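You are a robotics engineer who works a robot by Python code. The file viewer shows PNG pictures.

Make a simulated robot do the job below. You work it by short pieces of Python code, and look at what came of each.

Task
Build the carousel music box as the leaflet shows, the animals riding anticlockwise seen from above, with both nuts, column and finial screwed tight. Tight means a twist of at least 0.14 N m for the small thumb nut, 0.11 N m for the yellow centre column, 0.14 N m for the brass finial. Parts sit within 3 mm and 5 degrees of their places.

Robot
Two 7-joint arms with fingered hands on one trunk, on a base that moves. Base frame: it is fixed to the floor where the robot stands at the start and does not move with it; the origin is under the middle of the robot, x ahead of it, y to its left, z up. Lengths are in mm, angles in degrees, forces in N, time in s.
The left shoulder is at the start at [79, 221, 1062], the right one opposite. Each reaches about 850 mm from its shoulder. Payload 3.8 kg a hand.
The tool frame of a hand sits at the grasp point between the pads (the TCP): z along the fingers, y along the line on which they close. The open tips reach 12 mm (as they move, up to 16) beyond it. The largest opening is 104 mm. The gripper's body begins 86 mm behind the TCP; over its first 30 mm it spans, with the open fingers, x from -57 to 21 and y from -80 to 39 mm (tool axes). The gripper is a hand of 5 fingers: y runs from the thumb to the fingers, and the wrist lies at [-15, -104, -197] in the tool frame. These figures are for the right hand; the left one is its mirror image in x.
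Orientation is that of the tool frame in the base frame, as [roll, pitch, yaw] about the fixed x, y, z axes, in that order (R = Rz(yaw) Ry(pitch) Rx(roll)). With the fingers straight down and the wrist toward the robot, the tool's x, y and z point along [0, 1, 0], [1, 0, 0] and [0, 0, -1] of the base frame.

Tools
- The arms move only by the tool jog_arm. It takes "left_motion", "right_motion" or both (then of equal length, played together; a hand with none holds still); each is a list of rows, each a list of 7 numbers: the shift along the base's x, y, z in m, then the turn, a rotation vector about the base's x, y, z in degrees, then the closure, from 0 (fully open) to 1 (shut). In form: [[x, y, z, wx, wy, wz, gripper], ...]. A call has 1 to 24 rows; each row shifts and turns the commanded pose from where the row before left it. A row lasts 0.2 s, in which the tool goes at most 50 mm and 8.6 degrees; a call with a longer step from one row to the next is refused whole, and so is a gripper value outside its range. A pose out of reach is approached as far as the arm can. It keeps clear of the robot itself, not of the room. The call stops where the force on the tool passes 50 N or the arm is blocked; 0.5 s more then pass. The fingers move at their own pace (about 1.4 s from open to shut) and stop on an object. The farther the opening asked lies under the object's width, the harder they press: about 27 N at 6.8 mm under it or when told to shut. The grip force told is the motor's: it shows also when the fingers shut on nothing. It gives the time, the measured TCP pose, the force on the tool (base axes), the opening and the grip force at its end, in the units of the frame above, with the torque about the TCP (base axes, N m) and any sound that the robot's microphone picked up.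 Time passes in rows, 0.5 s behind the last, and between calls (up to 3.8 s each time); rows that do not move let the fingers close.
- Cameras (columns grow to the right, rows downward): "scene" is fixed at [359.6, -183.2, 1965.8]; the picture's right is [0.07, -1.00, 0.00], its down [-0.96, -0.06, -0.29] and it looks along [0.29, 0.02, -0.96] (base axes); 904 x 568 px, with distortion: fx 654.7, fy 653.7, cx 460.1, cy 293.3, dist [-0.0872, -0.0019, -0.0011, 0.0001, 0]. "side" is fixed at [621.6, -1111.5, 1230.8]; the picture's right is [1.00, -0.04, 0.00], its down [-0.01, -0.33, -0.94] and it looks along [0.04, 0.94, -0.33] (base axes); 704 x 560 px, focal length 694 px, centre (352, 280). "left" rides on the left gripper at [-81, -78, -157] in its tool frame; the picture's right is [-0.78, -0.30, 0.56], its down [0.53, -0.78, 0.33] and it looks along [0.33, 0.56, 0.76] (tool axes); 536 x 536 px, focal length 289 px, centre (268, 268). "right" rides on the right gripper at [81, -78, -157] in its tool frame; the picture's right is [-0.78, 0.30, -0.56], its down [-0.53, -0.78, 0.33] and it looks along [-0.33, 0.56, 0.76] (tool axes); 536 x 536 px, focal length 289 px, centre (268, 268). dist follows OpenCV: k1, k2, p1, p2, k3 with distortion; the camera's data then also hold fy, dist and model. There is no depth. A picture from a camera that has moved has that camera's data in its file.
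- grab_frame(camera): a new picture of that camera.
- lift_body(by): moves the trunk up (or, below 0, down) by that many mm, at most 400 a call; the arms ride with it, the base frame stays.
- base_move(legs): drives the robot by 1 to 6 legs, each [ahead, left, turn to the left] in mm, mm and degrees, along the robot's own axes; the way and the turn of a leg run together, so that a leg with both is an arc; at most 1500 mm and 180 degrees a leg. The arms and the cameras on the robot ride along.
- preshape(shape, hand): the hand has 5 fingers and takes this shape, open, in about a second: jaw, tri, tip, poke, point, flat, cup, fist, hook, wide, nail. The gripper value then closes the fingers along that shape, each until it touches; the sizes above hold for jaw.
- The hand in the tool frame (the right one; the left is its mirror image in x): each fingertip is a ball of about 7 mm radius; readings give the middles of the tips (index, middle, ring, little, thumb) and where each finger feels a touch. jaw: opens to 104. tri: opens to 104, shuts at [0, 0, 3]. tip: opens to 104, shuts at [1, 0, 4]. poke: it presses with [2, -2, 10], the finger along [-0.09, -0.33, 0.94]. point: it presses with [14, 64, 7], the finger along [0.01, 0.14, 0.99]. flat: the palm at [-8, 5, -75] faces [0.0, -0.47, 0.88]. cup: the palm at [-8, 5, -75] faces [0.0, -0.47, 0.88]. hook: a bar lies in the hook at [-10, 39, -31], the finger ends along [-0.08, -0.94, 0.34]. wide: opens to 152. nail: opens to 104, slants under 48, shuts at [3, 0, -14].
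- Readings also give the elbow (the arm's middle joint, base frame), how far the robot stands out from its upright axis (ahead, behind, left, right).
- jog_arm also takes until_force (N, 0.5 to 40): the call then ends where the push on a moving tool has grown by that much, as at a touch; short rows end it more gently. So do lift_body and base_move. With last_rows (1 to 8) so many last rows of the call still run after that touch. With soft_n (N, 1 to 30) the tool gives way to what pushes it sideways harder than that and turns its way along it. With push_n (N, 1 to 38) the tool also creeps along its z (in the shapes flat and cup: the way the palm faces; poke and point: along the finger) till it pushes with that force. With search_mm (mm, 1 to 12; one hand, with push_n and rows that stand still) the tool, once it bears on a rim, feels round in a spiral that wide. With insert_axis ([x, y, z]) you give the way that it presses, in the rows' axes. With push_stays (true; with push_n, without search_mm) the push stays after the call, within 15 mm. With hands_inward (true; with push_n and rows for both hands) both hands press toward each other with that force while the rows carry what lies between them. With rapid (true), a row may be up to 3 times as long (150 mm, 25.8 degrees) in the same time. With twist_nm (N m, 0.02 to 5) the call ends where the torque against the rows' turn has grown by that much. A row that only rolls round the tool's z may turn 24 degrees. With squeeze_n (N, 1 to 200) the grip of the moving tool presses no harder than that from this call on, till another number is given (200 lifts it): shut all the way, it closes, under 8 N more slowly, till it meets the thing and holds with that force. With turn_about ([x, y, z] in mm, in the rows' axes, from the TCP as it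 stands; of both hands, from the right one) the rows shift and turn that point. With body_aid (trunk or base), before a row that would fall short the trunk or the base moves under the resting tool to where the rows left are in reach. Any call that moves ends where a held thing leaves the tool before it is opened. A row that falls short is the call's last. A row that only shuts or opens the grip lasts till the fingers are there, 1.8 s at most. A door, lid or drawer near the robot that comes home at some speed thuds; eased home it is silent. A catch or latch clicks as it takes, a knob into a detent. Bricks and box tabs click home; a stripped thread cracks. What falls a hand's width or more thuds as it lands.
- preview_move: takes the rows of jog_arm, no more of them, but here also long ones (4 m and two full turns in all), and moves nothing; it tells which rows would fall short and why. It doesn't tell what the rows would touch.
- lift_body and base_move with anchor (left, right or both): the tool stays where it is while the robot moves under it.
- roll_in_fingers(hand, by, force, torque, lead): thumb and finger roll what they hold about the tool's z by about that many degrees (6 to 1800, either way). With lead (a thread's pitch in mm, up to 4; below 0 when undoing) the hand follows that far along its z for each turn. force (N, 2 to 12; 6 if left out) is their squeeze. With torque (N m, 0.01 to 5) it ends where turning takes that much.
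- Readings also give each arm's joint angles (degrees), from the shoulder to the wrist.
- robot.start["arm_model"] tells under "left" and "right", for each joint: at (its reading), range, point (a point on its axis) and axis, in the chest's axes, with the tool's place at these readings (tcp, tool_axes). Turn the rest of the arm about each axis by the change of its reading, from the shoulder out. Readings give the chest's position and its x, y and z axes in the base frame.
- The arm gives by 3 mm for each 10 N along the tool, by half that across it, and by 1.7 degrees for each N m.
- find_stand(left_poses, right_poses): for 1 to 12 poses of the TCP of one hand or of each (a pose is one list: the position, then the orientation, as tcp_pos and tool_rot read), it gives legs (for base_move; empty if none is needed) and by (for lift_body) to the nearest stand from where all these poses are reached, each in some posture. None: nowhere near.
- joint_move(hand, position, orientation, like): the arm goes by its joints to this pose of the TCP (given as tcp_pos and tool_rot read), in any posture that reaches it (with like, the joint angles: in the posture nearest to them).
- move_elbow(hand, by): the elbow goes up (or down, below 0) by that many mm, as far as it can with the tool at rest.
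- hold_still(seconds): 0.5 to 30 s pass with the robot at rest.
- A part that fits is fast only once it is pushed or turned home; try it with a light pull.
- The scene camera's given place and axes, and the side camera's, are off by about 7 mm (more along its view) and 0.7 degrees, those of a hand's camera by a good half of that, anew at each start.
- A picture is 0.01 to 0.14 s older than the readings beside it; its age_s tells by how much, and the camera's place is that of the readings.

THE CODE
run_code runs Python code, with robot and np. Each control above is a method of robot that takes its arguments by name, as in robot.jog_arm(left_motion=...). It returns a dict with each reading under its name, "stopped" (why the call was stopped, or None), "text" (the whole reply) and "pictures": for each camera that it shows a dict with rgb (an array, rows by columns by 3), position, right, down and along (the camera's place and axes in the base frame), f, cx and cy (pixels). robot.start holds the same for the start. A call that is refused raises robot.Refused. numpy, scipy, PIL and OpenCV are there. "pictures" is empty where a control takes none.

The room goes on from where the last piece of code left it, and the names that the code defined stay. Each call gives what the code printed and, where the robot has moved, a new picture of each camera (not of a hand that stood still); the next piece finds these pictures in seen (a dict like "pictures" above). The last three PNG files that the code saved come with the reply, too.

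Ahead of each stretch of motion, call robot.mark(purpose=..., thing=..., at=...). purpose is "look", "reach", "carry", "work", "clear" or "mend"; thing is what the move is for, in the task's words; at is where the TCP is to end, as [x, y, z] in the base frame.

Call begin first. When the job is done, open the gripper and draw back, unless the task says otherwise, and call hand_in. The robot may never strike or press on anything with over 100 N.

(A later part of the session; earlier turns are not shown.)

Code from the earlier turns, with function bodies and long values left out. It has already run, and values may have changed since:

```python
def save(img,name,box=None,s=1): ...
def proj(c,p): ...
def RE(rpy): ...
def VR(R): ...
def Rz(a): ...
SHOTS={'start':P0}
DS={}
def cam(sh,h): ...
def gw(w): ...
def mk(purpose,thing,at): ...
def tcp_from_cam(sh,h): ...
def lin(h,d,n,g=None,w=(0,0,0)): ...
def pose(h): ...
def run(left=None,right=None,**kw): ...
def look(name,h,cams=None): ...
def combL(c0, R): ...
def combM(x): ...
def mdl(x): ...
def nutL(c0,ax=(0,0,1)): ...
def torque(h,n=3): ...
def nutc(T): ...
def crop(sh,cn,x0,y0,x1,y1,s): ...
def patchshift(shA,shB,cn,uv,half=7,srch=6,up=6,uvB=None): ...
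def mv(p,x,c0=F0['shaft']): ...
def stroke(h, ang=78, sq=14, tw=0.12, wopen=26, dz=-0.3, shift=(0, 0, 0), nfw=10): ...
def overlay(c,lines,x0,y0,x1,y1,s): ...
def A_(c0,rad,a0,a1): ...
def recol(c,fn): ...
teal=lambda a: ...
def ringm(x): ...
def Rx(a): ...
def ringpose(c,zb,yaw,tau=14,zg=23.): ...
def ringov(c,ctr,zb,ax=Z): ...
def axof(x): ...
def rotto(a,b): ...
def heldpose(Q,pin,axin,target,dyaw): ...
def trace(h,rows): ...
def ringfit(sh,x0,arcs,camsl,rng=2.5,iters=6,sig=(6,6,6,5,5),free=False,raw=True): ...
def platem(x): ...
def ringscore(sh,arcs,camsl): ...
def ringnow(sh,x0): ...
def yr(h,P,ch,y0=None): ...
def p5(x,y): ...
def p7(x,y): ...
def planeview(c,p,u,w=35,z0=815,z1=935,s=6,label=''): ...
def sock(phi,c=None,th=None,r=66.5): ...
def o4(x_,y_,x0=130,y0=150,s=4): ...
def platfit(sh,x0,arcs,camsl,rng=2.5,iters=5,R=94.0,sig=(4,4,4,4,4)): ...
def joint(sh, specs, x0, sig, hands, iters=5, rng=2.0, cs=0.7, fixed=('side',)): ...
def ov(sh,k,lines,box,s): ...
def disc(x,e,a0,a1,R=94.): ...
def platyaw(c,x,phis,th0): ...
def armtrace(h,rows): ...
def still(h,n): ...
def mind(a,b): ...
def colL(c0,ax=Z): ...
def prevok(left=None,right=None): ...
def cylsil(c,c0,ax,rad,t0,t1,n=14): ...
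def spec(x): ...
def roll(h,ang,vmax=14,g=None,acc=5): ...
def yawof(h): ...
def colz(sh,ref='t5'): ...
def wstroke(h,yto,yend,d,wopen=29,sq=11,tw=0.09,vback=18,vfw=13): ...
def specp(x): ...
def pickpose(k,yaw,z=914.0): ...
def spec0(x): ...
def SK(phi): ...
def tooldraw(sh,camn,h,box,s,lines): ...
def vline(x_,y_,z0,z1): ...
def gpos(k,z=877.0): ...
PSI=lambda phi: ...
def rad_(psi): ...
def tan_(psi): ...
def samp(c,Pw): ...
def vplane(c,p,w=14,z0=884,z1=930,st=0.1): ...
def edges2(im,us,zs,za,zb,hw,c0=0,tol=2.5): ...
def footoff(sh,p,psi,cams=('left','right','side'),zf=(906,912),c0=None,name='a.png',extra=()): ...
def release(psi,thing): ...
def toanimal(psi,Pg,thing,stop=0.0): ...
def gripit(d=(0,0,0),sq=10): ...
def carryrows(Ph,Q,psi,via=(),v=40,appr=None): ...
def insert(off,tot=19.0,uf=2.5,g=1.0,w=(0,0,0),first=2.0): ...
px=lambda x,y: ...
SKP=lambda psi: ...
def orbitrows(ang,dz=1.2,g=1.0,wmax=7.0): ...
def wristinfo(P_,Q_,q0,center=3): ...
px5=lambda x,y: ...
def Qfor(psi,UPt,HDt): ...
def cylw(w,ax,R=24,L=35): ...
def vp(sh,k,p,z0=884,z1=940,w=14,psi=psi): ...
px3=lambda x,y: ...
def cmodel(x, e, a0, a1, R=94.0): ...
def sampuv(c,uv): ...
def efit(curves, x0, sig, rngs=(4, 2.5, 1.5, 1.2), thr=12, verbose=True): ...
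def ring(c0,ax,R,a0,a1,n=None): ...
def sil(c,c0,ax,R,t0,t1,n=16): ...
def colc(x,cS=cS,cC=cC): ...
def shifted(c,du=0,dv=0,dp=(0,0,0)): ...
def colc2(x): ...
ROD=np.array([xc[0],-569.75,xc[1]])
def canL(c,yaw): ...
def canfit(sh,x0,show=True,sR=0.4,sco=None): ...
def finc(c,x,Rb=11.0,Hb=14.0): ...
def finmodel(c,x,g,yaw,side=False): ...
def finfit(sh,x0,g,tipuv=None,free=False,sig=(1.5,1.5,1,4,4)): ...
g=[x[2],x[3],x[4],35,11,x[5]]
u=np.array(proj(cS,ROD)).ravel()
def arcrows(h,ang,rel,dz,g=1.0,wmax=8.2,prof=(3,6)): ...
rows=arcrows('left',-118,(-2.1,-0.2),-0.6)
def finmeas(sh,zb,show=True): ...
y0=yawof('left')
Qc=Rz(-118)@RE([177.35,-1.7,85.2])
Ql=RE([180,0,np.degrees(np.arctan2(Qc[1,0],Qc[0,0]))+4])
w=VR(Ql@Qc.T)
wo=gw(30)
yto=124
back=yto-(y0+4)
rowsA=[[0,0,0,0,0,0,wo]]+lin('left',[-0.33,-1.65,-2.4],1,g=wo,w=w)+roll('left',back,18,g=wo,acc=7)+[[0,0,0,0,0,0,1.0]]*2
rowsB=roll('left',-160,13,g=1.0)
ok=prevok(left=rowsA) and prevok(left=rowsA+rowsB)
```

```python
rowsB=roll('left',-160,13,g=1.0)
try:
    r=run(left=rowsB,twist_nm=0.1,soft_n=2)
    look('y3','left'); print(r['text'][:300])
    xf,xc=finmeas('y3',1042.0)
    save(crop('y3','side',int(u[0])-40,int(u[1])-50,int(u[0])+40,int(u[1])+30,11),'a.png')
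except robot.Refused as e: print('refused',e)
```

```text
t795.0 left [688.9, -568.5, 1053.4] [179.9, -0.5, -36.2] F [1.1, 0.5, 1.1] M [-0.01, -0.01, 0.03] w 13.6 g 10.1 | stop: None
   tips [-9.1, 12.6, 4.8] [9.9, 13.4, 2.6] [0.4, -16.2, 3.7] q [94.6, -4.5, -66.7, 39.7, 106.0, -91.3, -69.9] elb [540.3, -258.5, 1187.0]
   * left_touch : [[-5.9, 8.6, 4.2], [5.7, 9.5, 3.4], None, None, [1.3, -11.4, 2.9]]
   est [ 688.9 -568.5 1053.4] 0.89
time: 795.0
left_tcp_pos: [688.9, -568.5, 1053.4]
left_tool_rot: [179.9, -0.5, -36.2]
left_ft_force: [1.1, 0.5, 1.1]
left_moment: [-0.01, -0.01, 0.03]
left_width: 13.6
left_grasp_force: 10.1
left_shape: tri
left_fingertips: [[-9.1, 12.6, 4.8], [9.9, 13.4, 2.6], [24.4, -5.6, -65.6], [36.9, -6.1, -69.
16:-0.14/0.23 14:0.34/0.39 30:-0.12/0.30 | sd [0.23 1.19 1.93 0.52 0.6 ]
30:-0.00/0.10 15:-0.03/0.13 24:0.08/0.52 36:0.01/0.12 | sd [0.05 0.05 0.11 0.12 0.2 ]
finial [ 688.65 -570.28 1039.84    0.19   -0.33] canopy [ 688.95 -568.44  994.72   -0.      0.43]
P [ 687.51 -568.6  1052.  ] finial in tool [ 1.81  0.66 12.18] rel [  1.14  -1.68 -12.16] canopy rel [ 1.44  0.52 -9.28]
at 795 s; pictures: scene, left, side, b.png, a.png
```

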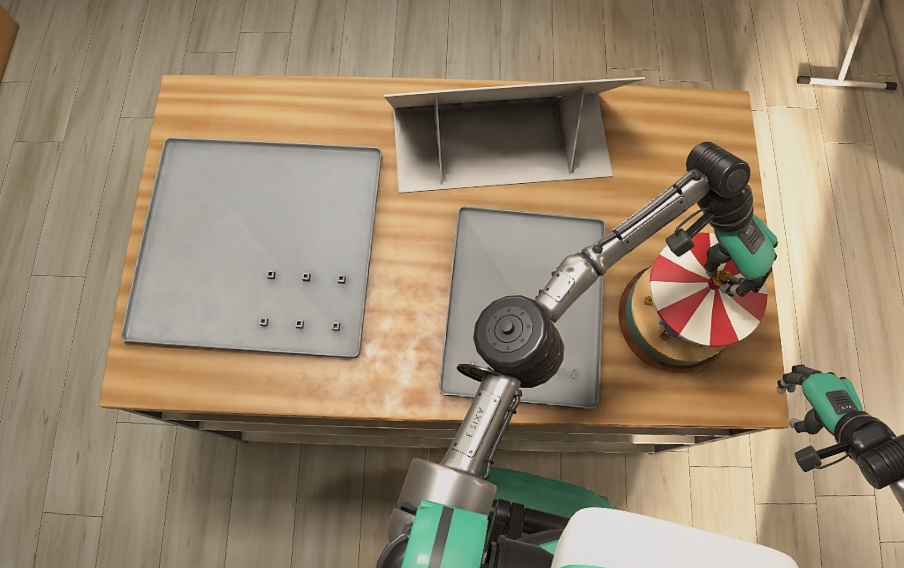

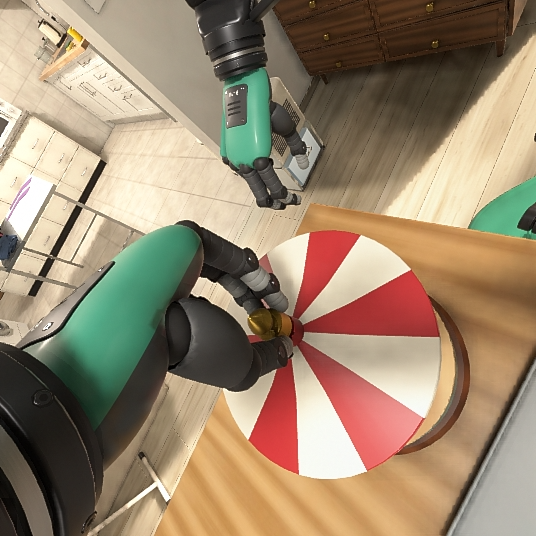

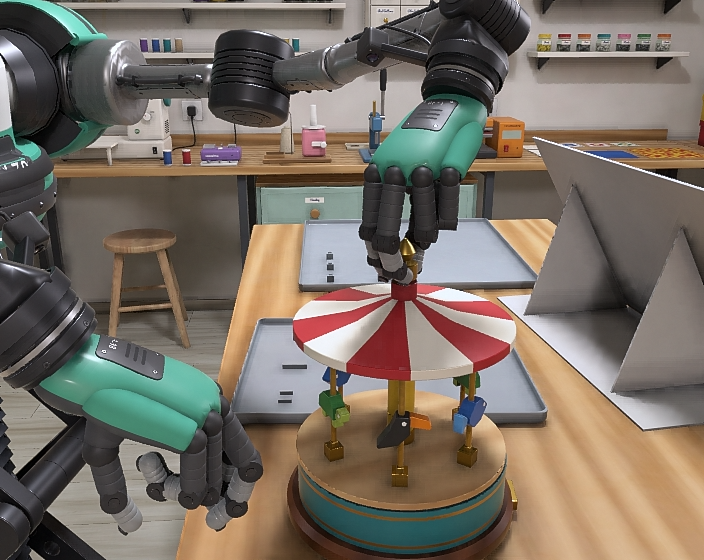

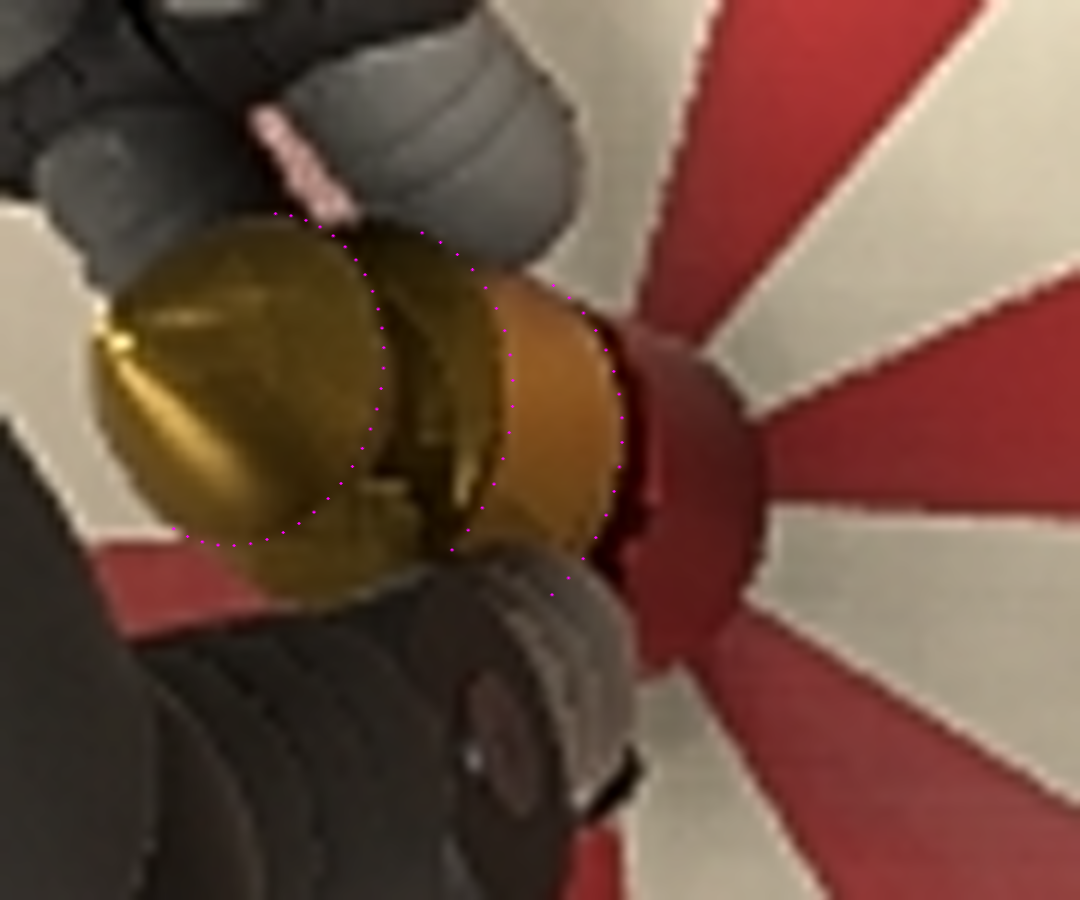

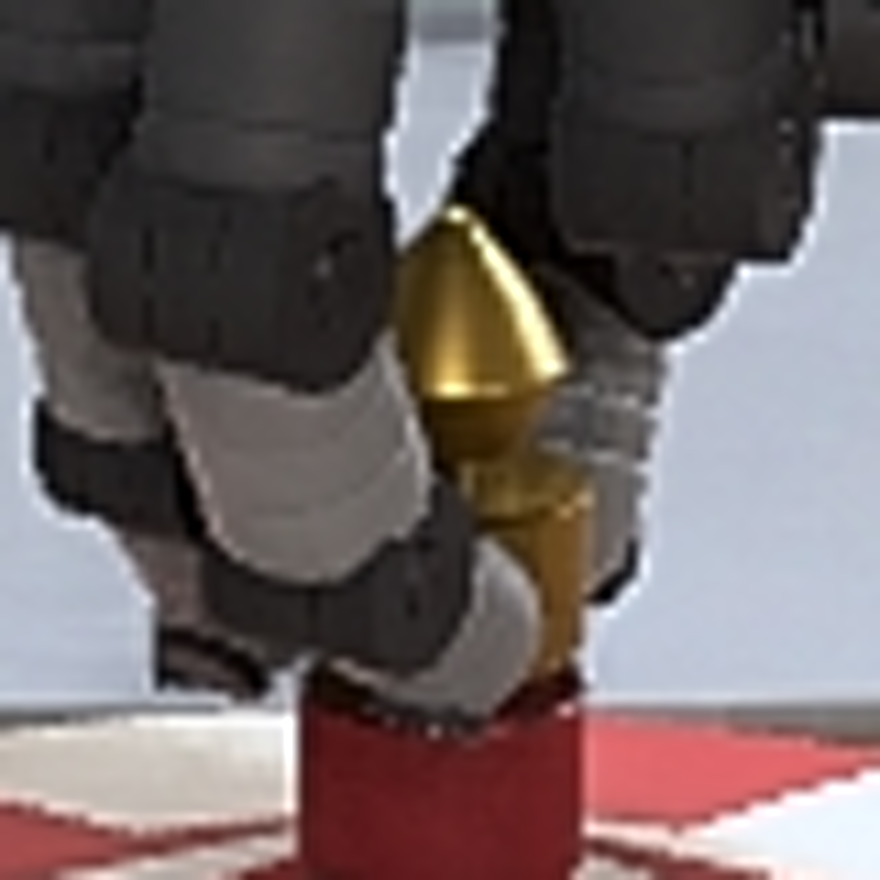

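```python
def fstroke(d,yto=124,yend=-36,sq=10,tw=0.1,wopen=30,name=None):
    h='left'; wo=gw(wopen); y0=yawof(h); back=yto-y0
    rows=[[0,0,0,0,0,0,wo]]+lin(h,d,1,g=wo,w=[0,0,4])+roll(h,back-4,18,g=wo,acc=7)+[[0,0,0,0,0,0,1.0]]*2
    if not prevok(left=rows): return None
    r=run(left=rows,squeeze_n=sq)
    if r['stopped']: return r
    if name: look(name+'a','left')
    r=run(left=roll(h,yend-yto,13,g=1.0),twist_nm=tw,soft_n=2)
    if name: look(name+'b','left')
    return r
def rodrel(sh,P,yaw):
    cL=cam(sh,'left'); sampuv(cL,np.zeros((1,2)))
    xc=efit(lambda x:canL(cL,yaw)(x)[:4],[688.8,-568.5,995,0,0],[2,2,1,1,1],rngs=(3,2,1.5,1.2),verbose=False)
    Pc=tcp_from_cam(sh,'left')[0]+DS[(sh,'left')][:3]
    return np.round(np.array(xc[:3])+axof(xc)*48-Pc,2)
for s_,y_ in (('y2',124),('y3',-36)): print(s_,rodrel(s_,None,y_))
mk('work','brass finial',[689.2,-569.0,1051])
r=fstroke([0.6,0.35,-0.55],name='y4')
if r and not r['stopped'] and np.hypot(*r['left_ft_force'][:2])<3.5:
    r=fstroke([0,0,-0.55],name='y5')
ims=[]
for s_,y_ in (('y2',124),('y4a',124),('y4b',-36),('y5a',124),('y5b',-36)):
    if s_ in SHOTS:
        print(s_,rodrel(s_,None,y_)); ims.append(crop(s_,'side',385,232,425,305,9))
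save(np.hstack(ims),'a.png')
```

```text
y2 [ 0.64  0.93 -9.33]
y3 [ 1.5   0.26 -9.19]
t800.5 left [687.9, -570.3, 1052.2] [180.0, 0.0, 124.2] F [0.2, -0.4, 0.6] M [0.02, -0.02, 0.05] w 16.1 g 9.9 | stop: None
   tips [-9.1, 12.6, 4.8] [7.9, 13.9, 3.9] [0.4, -16.2, 3.7] q [106.8, -12.4, -90.8, 59.1, 65.9, -107.5, 109.5] elb [518.4, -296.5, 1229.1]
   * left_mean force : [0.07, -0.02, -0.06]
   * left_touch : [[-5.9, 8.9, 4.1], [6.2, 9.6, 4.2], None, None, [-0.5, -11.0, 2.3]]
   est [ 687.94 -569.92 1052.06] 0.81
t803.8 left [687.9, -570.1, 1052.4] [-180.0, -0.8, -35.8] F [1.1, -2.2, 0.2] M [-0.04, -0.04, 0.0] w 16.0 g 10.2 | stop: None
   tips [-9.1, 12.6, 4.8] [8.2, 13.2, 3.1] [-0.8, -15.6, 2.6] q [94.5, -3.9, -66.4, 41.0, 105.6, -90.9, -69.2] elb [540.7, -253.4, 1181.6]
   * left_touch : [[-6.5, 9.6, 3.6], [6.2, 9.0, 2.4], None, None, [-0.2, -11.1, 3.2]]
   est [ 687.9 -570.1 1052.4] 0.89
t808.9 left [687.3, -568.3, 1051.6] [-179.8, -0.4, 124.0] F [0.0, 0.6, 0.4] M [0.0, -0.03, -0.01] w 13.9 g 7.5 | stop: None
   tips [-8.5, 13.4, 5.6] [8.6, 13.2, 3.8] [0.6, -16.8, 2.8] q [106.0, -12.2, -88.7, 59.3, 63.8, -109.0, 108.6] elb [518.8, -296.1, 1216.9]
   * left_mean force : [0.75, -0.12, 0.43]
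   * left_touch : [[-5.2, 9.6, 5.1], [5.9, 9.3, 4.5], None, None, [0.7, -10.5, 1.8]]
   est [ 687.5  -568.42 1051.56] 0.81
t812.2 left [690.8, -569.2, 1050.0] [179.9, -0.9, -36.0] F [0.8, -1.9, -0.1] M [-0.01, -0.02, 0.03] w 13.3 g 9.5 | stop: None
   tips [-8.8, 13.4, 4.2] [8.6, 13.2, 3.8] [0.6, -16.8, 2.8] q [94.5, -4.0, -65.2, 41.1, 104.6, -91.6, -69.2] elb [539.8, -252.1, 1177.0]
   * left_touch : [[-6.4, 9.5, 4.1], [6.3, 9.0, 3.8], None, None, [-1.3, -10.8, 3.1]]
   est [ 690.8 -569.2 1050. ] 0.89
y2 [ 0.64  0.93 -9.33]
y4a [-0.05 -0.08 -8.13]
y4b [ 1.04  0.83 -8.36]
y5a [ 0.64 -0.77 -7.77]
y5b [ 0.57  0.9  -7.72]
at 812 s; pictures: scene, side, a.png
```

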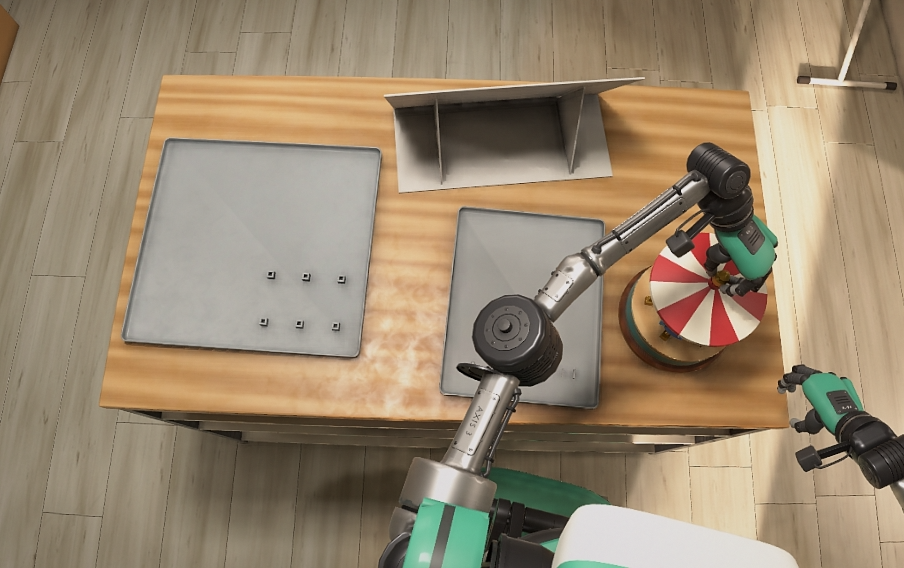

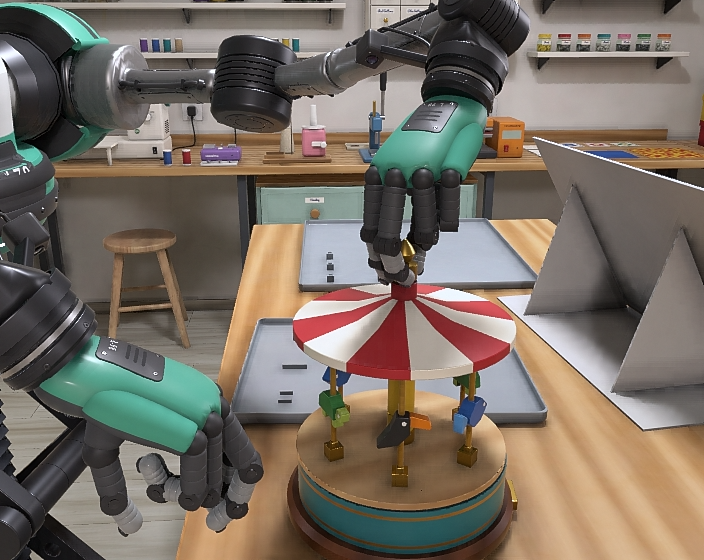

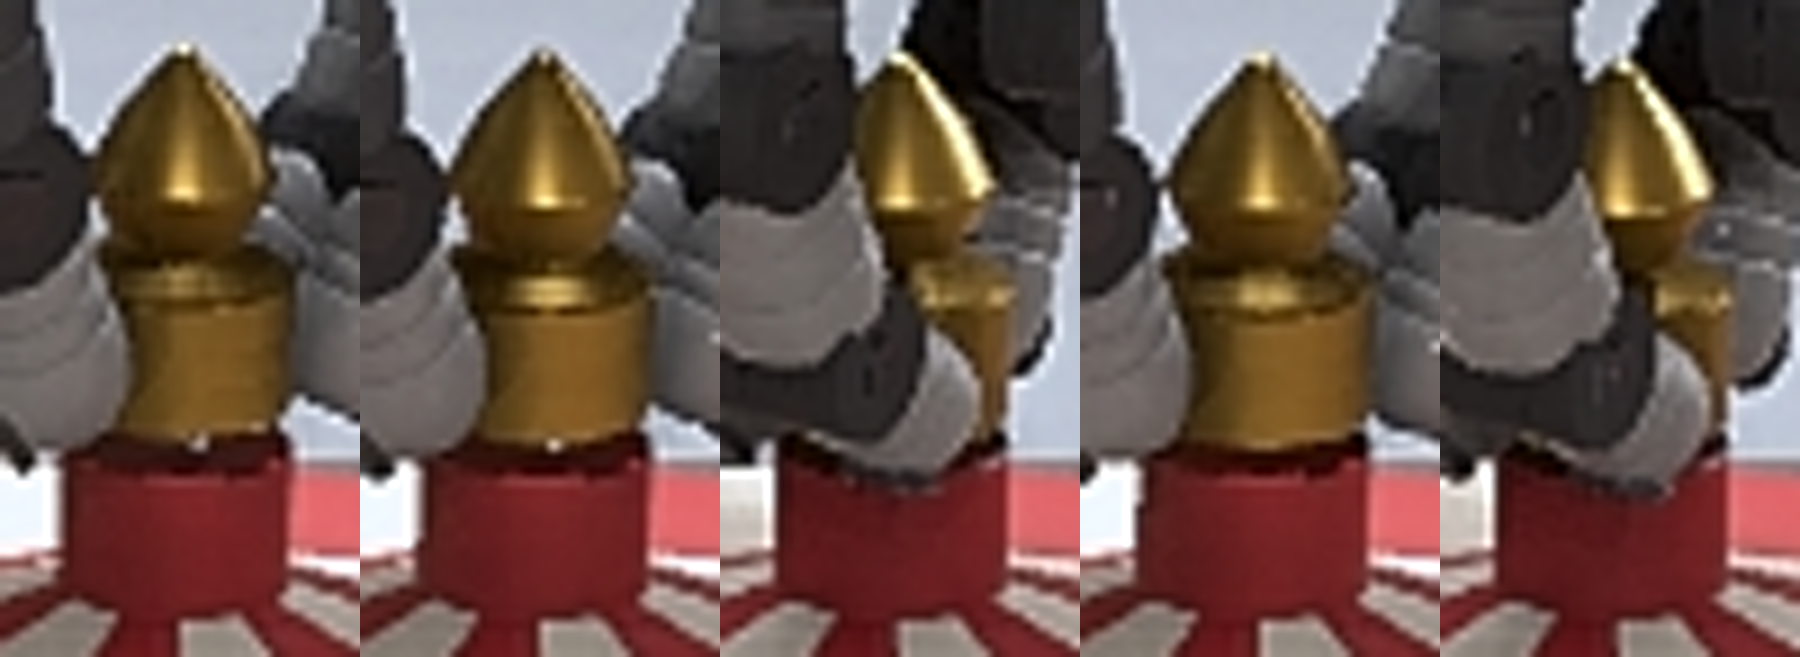

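```python
mk('work','brass finial',[689.2,-569.0,1049.3])
names=[]
for i,d in enumerate(([0.4,-0.2,-0.42],[0,0,-0.42],[0,0,-0.42])):
    n='y%d'%(6+i); r=fstroke(d,name=n); names.append(n)
    if not r or r['stopped'] or np.hypot(*r['left_ft_force'][:2])>3.5 or r['left_moment'][2]>0.07: break
ims=[]
for n in names:
    for s_,y_ in ((n+'a',124),(n+'b',-36)):
        if s_ in SHOTS: print(s_,rodrel(s_,None,y_)); ims.append(crop(s_,'side',386,232,423,305,8))
save(np.hstack(ims),'a.png')
```

```text
t817.7 left [691.1, -568.8, 1049.7] [-179.8, -0.8, 123.9] F [0.7, 0.0, -0.2] M [0.03, 0.01, -0.03] w 14.7 g 7.0 | stop: None
   tips [-8.8, 13.4, 4.2] [9.6, 12.3, 4.1] [-1.6, -17.7, 2.9] q [106.4, -12.7, -90.3, 58.1, 65.3, -107.9, 108.3] elb [519.3, -298.8, 1225.3]
   * left_mean force : [0.81, 0.21, 0.22]
   * left_touch : [[-4.8, 7.8, 4.4], [7.1, 8.0, 4.2], None, None, [-0.2, -12.1, 2.9]]
   est [ 690.93 -568.91 1049.76] 0.81
t821.0 left [690.6, -569.4, 1049.6] [180.0, -1.1, -36.0] F [-0.9, -1.3, -0.6] M [0.03, 0.02, 0.05] w 13.5 g 7.7 | stop: None
   tips [-8.8, 13.4, 4.2] [9.6, 12.3, 4.1] [0.4, -16.7, 2.8] q [94.3, -4.0, -66.2, 40.8, 105.3, -90.9, -69.7] elb [540.0, -252.0, 1180.1]
   * left_touch : [[-6.4, 8.7, 4.3], [6.9, 7.7, 4.1], None, None, [-0.6, -11.1, 2.6]]
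   est [ 690.6 -569.4 1049.6] 0.89
t826.1 left [690.2, -569.6, 1049.2] [-179.8, -1.1, 123.8] F [-0.4, 0.4, -0.6] M [0.01, -0.01, 0.02] w 14.4 g 6.4 | stop: None
   tips [-8.8, 13.4, 4.2] [9.0, 13.0, 3.4] [0.4, -16.7, 2.8] q [105.6, -13.2, -88.3, 57.4, 63.2, -109.2, 107.2] elb [517.7, -301.0, 1217.4]
   * left_mean force : [0.47, -0.11, 0.46]
   * left_touch : [[-6.1, 8.0, 4.1], [6.9, 9.9, 3.6], None, None, [0.6, -10.9, 3.4]]
   est [ 690.02 -569.57 1049.3 ] 0.81
t829.3 left [689.3, -568.3, 1050.4] [179.7, -1.6, -36.0] F [-0.8, -1.0, 0.7] M [-0.03, 0.0, 0.02] w 11.3 g 9.6 | stop: None
   tips [-8.8, 13.4, 4.2] [8.2, 13.1, 5.4] [0.2, -16.1, 3.4] q [94.0, -3.5, -64.7, 42.2, 104.1, -91.1, -69.1] elb [541.3, -253.0, 1173.6]
   * left_touch : [[-7.5, 9.2, 4.3], [4.7, 9.0, 5.0], None, None, [-0.8, -10.8, 3.3]]
   est [ 689.3 -568.3 1050.4] 0.89
t835.0 left [689.5, -569.1, 1049.8] [-179.8, -1.5, 123.8] F [-0.7, -0.3, 0.6] M [0.0, -0.02, 0.04] w 14.6 g 9.9 | stop: None
   tips [-8.8, 13.4, 4.2] [9.7, 13.0, 3.8] [0.2, -16.1, 3.4] q [106.4, -13.3, -89.5, 57.2, 64.7, -108.6, 107.3] elb [519.0, -300.2, 1222.3]
   * left_mean force : [-0.47, 0.17, 0.21]
   * left_touch : [[-5.8, 9.4, 3.2], [5.5, 9.3, 4.6], None, None, [-0.4, -10.4, 2.7]]
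   est [ 689.55 -568.99 1049.76] 0.81
t838.3 left [689.8, -569.2, 1049.8] [-179.6, -1.8, -36.3] F [-0.8, -0.2, -0.7] M [-0.02, 0.03, 0.03] w 14.1 g 10.1 | stop: None
   tips [-8.8, 13.4, 4.2] [9.7, 13.0, 3.8] [0.2, -16.1, 3.4] q [94.4, -3.5, -65.8, 42.4, 104.5, -90.7, -69.1] elb [544.2, -256.3, 1176.3]
   * left_touch : [[-7.2, 8.6, 4.0], [6.3, 9.0, 3.6], None, None, [-0.4, -10.9, 3.3]]
   est [ 689.8 -569.2 1049.8] 0.89
y6a [-0.95 -0.47 -7.39]
y6b [ 0.93  1.23 -7.32]
y7a [-0.86  0.3  -6.42]
y7b [ 0.63  1.   -7.05]
y8a [-0.32  0.12 -6.28]
y8b [ 0.61  1.05 -6.15]
at 838 s; pictures: scene, side, a.png
```

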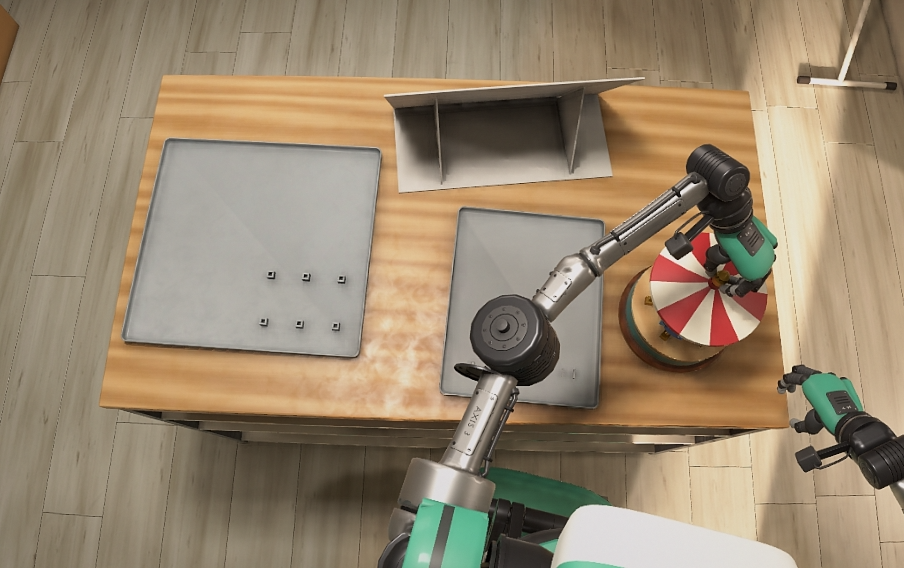

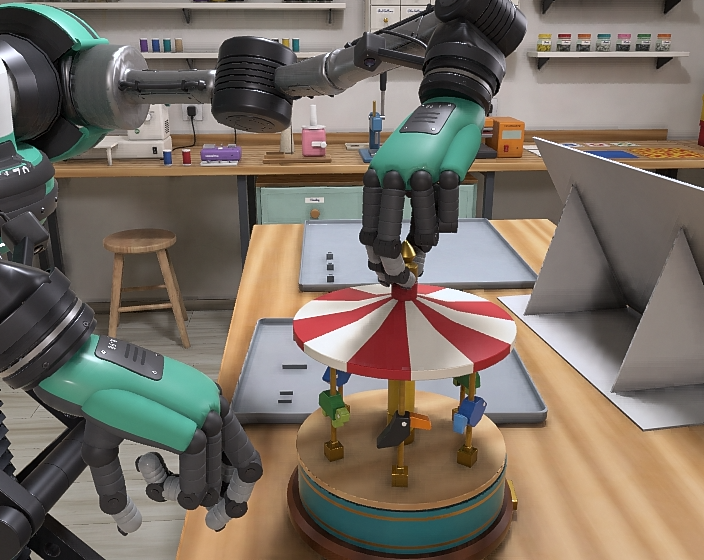

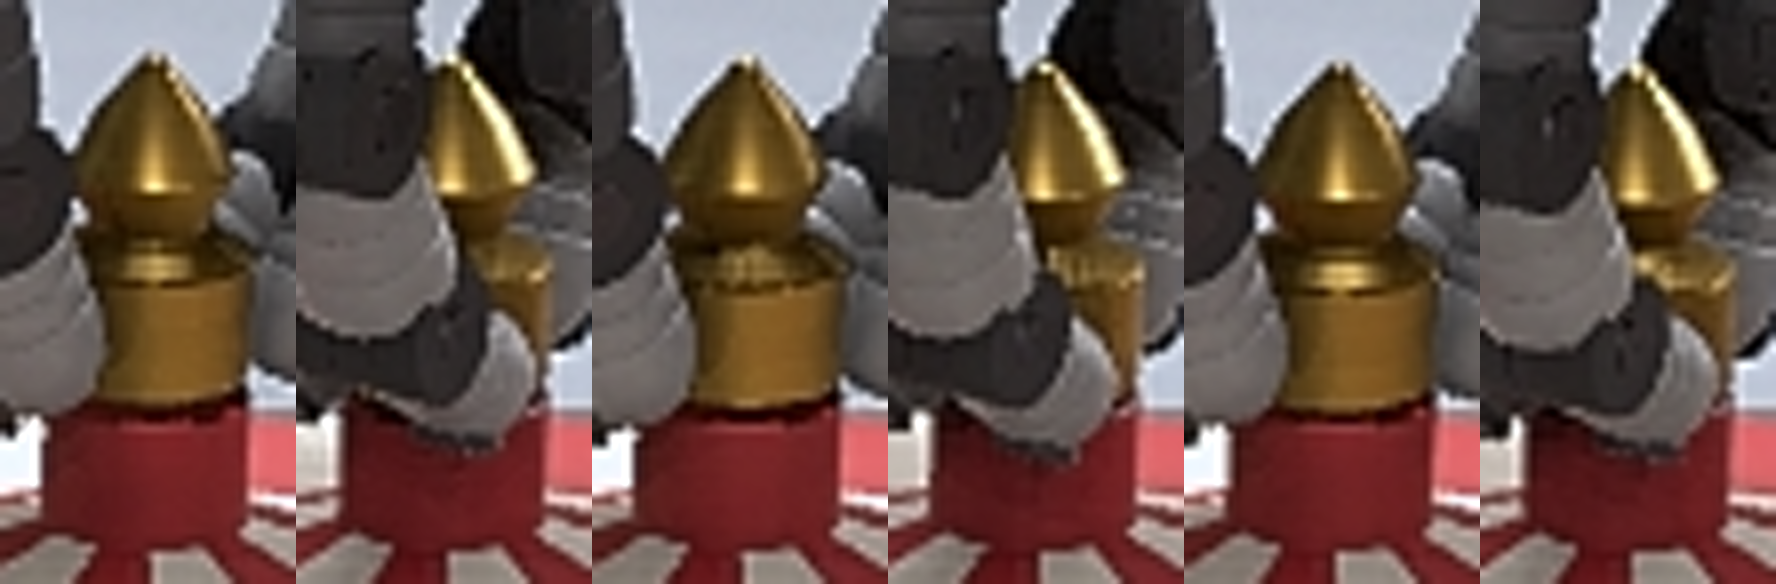

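```python
for s_ in ('y0','y2','y4a','y5a','y6a','y7a','y8a'):
    print(s_,patchshift('y2',s_,'side',(405,251),half=6,srch=5,up=20), patchshift('y2',s_,'side',(404,294),half=6,srch=3,up=20)[0])
cS=cam('y8a','side'); print(np.array(proj(cS,[688,-569.7,1040]))-np.array(proj(cS,[688,-569.7,1041])))
im=SHOTS['y8a']['side']['rgb'].astype(float)
for s_ in ('y2','y6a','y8a'):
    im=SHOTS[s_]['side']['rgb'].astype(float); print(s_); print(np.round(im[277:290,403:408].mean(1)).astype(int).T)
save(np.hstack([crop('y8a','side',386,262,423,300,20),crop('y8b','left',255,300,320,365,12)[:760]]),'a.png')
```

```text
y0 (array([-0.35, -0.1 ]), np.float32(0.97089815)) [-3.   -1.45]
y2 (array([0., 0.]), np.float32(0.9978368)) [ 0.   -0.15]
y4a (array([0. , 0.8]), np.float32(0.9806972)) [-0.85 -0.35]
y5a (array([-0.2 ,  1.05]), np.float32(0.9892663)) [-0.1 -0.2]
y6a (array([-0.25,  1.8 ]), np.float32(0.9827542)) [-0.05 -0.15]
y7a (array([-0.2,  2.1]), np.float32(0.9919815)) [-0.7  -0.45]
y8a (array([-0.1 ,  2.85]), np.float32(0.98361593)) [-0.3  -0.25]
[-0.03  1.13]
y2
[[117 119 121 114  94  46  49  66 133 122 124 122 122]
 [ 84  85  89  86  72  21  14  13  58  36  38  36  37]
 [ 34  36  45  58  60  18  13  14  61  39  39  37  38]]
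y6a
[[120 122 122 121 128  86  45  67 140 122 124 122 121]
 [ 86  87  87  87  96  54   8  11  62  35  36  35  36]
 [ 34  36  35  36  52  27   0   8  63  37  38  37  38]]
y8a
[[119 125 125 123 124 131  85  51 137 121 122 119 117]
 [ 83  89  89  88  89  98  50   3  62  35  36  36  35]
 [ 32  37  36  35  37  54  22   1  63  39  39  38  37]]
at 838 s; pictures: a.png
```

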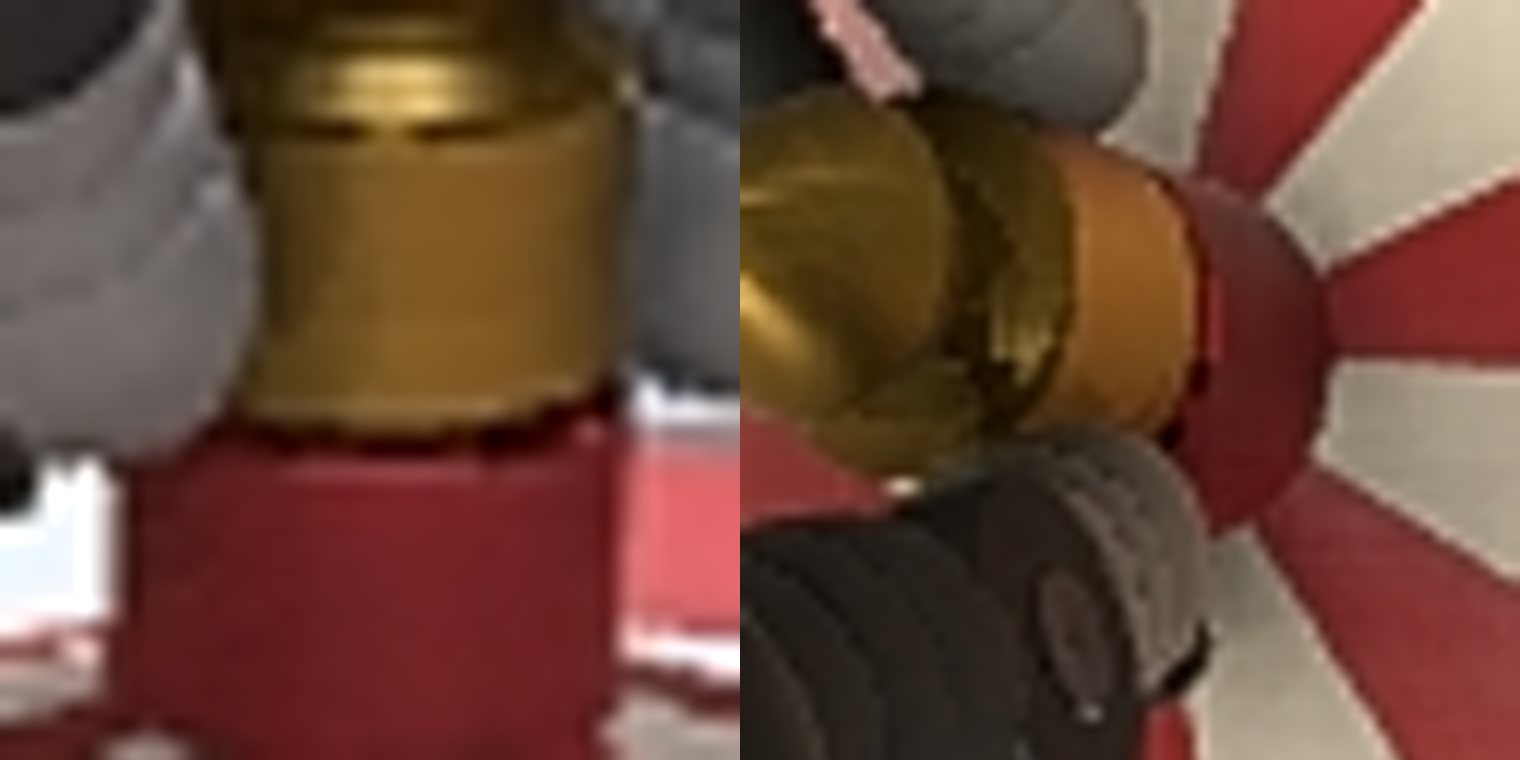

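```python
def fstroke(d,yto=124,yend=-36,sq=10,tw=0.1,wopen=30,name=None,lev=True,soft=2,v=13):
    h='left'; wo=gw(wopen); y0=yawof(h); back=yto-y0; Q=pose(h)[1]
    w=VR(RE([180,0,y0+4])@Q.T) if lev else [0,0,4]
    rows=[[0,0,0,0,0,0,wo]]+lin(h,d,1,g=wo,w=w)+roll(h,back-4,18,g=wo,acc=7)+[[0,0,0,0,0,0,1.0]]*2
    if not prevok(left=rows): return None
    r=run(left=rows,squeeze_n=sq)
    if r['stopped']: return r
    if name: look(name+'a','left')
    if yend is None: return r
    kw=dict(twist_nm=tw)
    if soft: kw['soft_n']=soft
    r=run(left=roll(h,yend-yto,v,g=1.0),**kw)
    if name: look(name+'b','left')
    return r
mk('work','brass finial',[689.2,-569.0,1048.8])
r=fstroke([0,0.2,-0.4],name='y9',tw=0.09)
ims=[]
for s_,y_ in (('y9a',124),('y9b',yawof('left'))):
    print(s_,rodrel(s_,None,y_)); ims.append(crop(s_,'side',386,232,423,305,10))
print(patchshift('y2','y9a','side',(405,251),half=6,srch=5,up=20))
save(np.hstack(ims+[crop('y9b','left',255,300,328,373,10)]),'a.png')
```

```text
t843.4 left [689.2, -568.7, 1049.3] [179.9, 0.2, 124.0] F [0.3, -0.4, 0.2] M [0.01, 0.0, 0.0] w 13.5 g 9.0 | stop: None
   tips [-9.3, 12.5, 4.2] [9.7, 13.0, 3.8] [0.2, -16.1, 3.4] q [106.5, -11.9, -90.5, 60.0, 65.2, -107.5, 109.9] elb [518.8, -292.6, 1224.8]
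   * left_mean force : [0.38, 0.17, 0.24]
   * left_touch : [[-6.6, 9.0, 4.1], [6.3, 9.4, 3.9], None, None, [-0.8, -11.6, 2.2]]
   est [ 689.19 -568.86 1049.28] 0.81
t846.8 left [687.2, -568.3, 1048.6] [179.9, -0.1, -36.0] F [0.6, -1.4, 1.5] M [-0.02, 0.03, 0.0] w 11.7 g 7.5 | stop: None
   tips [-9.3, 11.4, 5.5] [9.7, 13.0, 3.8] [0.3, -16.9, 2.0] q [94.6, -4.8, -66.4, 39.3, 105.7, -91.5, -69.8] elb [534.5, -259.7, 1181.2]
   * left_touch : [[-6.7, 7.7, 5.1], [4.8, 9.5, 3.8], None, None, [-1.4, -11.0, 3.3]]
   est [ 687.2 -568.3 1048.6] 0.89
y9a [-0.25 -0.34 -5.73]
y9b [ 1.15  1.22 -5.86]
(array([-0.25,  3.15]), np.float32(0.9896349))
at 847 s; pictures: scene, side, a.png
```

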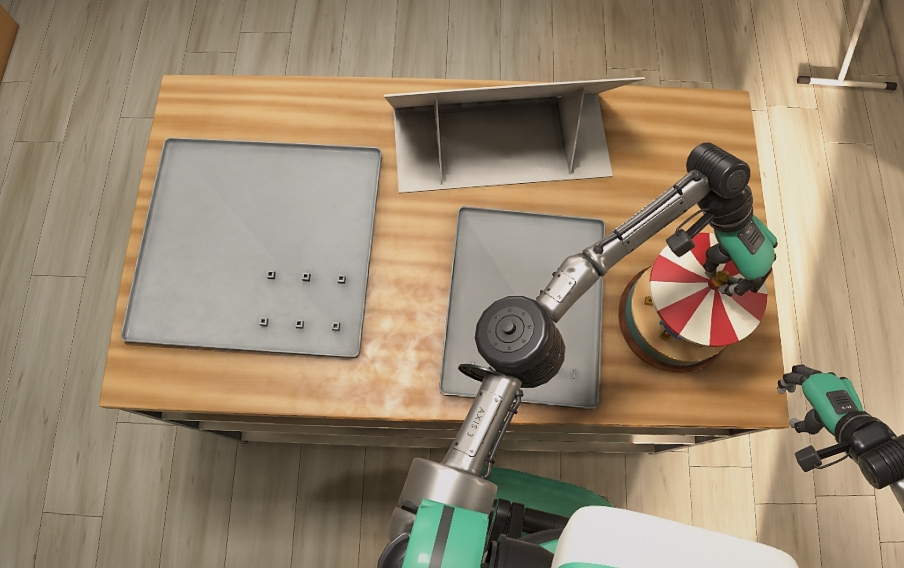

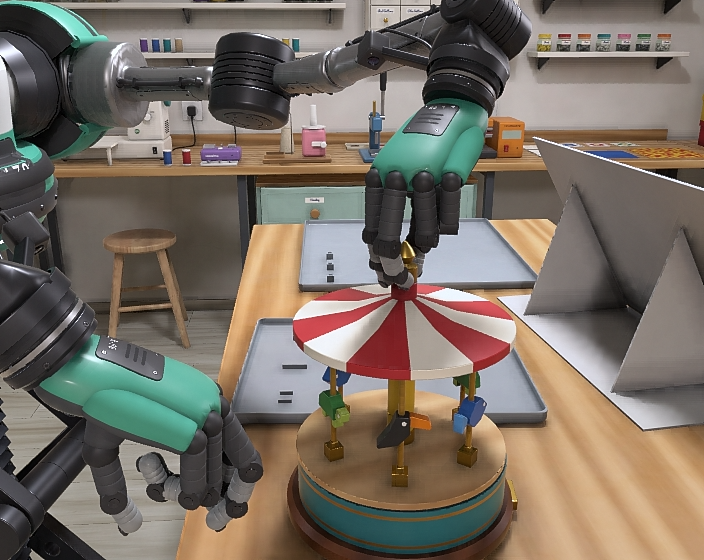

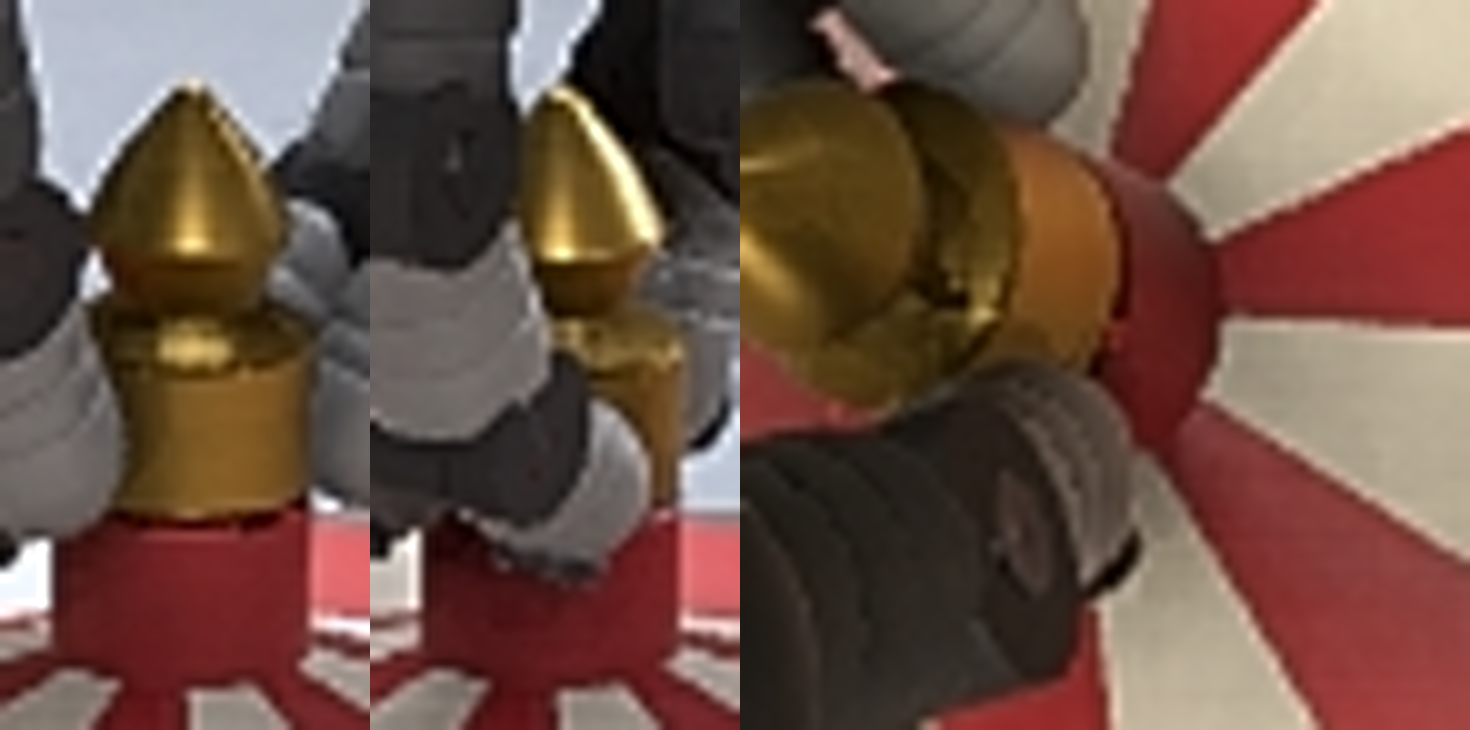

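```python
mk('work','brass finial',[689.2,-569.0,1048.4])
r=fstroke([0.2,0.2,-0.4],name='ya',tw=0.09,lev=False,sq=11)
ims=[]
for s_,y_ in (('yaa',124),('yab',yawof('left'))):
    print(s_,rodrel(s_,None,y_)); ims.append(crop(s_,'side',386,232,423,305,10))
print(patchshift('y2','yaa','side',(405,251),half=6,srch=5,up=20))
save(np.hstack(ims+[crop('yab','left',255,300,328,373,10)]),'a.png')
```

```text
t852.3 left [687.2, -568.0, 1048.1] [179.9, -0.1, 124.1] F [-1.4, 0.4, -0.2] M [0.01, -0.03, -0.05] w 14.2 g 11.9 | stop: None
   tips [-8.5, 14.0, 4.1] [9.7, 13.0, 3.8] [-0.3, -15.9, 3.1] q [107.1, -12.2, -91.6, 59.5, 66.6, -106.9, 110.0] elb [519.0, -294.3, 1227.6]
   * left_mean force : [-1.02, -0.56, -0.19]
   * left_touch : [[-5.6, 9.6, 4.3], [6.5, 9.2, 4.3], None, None, [-0.7, -10.5, 3.3]]
   est [ 687.27 -568.26 1048.24] 0.81
t855.6 left [689.6, -568.0, 1047.7] [179.9, -0.8, -35.9] F [0.9, 0.7, -0.1] M [0.0, 0.01, -0.01] w 13.7 g 7.5 | stop: None
   tips [-8.5, 14.0, 4.1] [8.8, 13.2, 2.9] [-0.3, -15.9, 3.1] q [94.5, -4.2, -67.0, 40.3, 106.1, -90.8, -69.8] elb [541.1, -256.9, 1179.1]
   * left_touch : [[-5.9, 9.3, 3.6], [6.3, 9.7, 3.5], None, None, [0.4, -10.3, 2.8]]
   est [ 689.6 -568.  1047.7] 0.89
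yaa [ 0.16 -0.38 -5.24]
yab [ 0.44  0.7  -5.37]
(array([-0.1,  3.8]), np.float32(0.98394996))
at 856 s; pictures: scene, side, a.png
```

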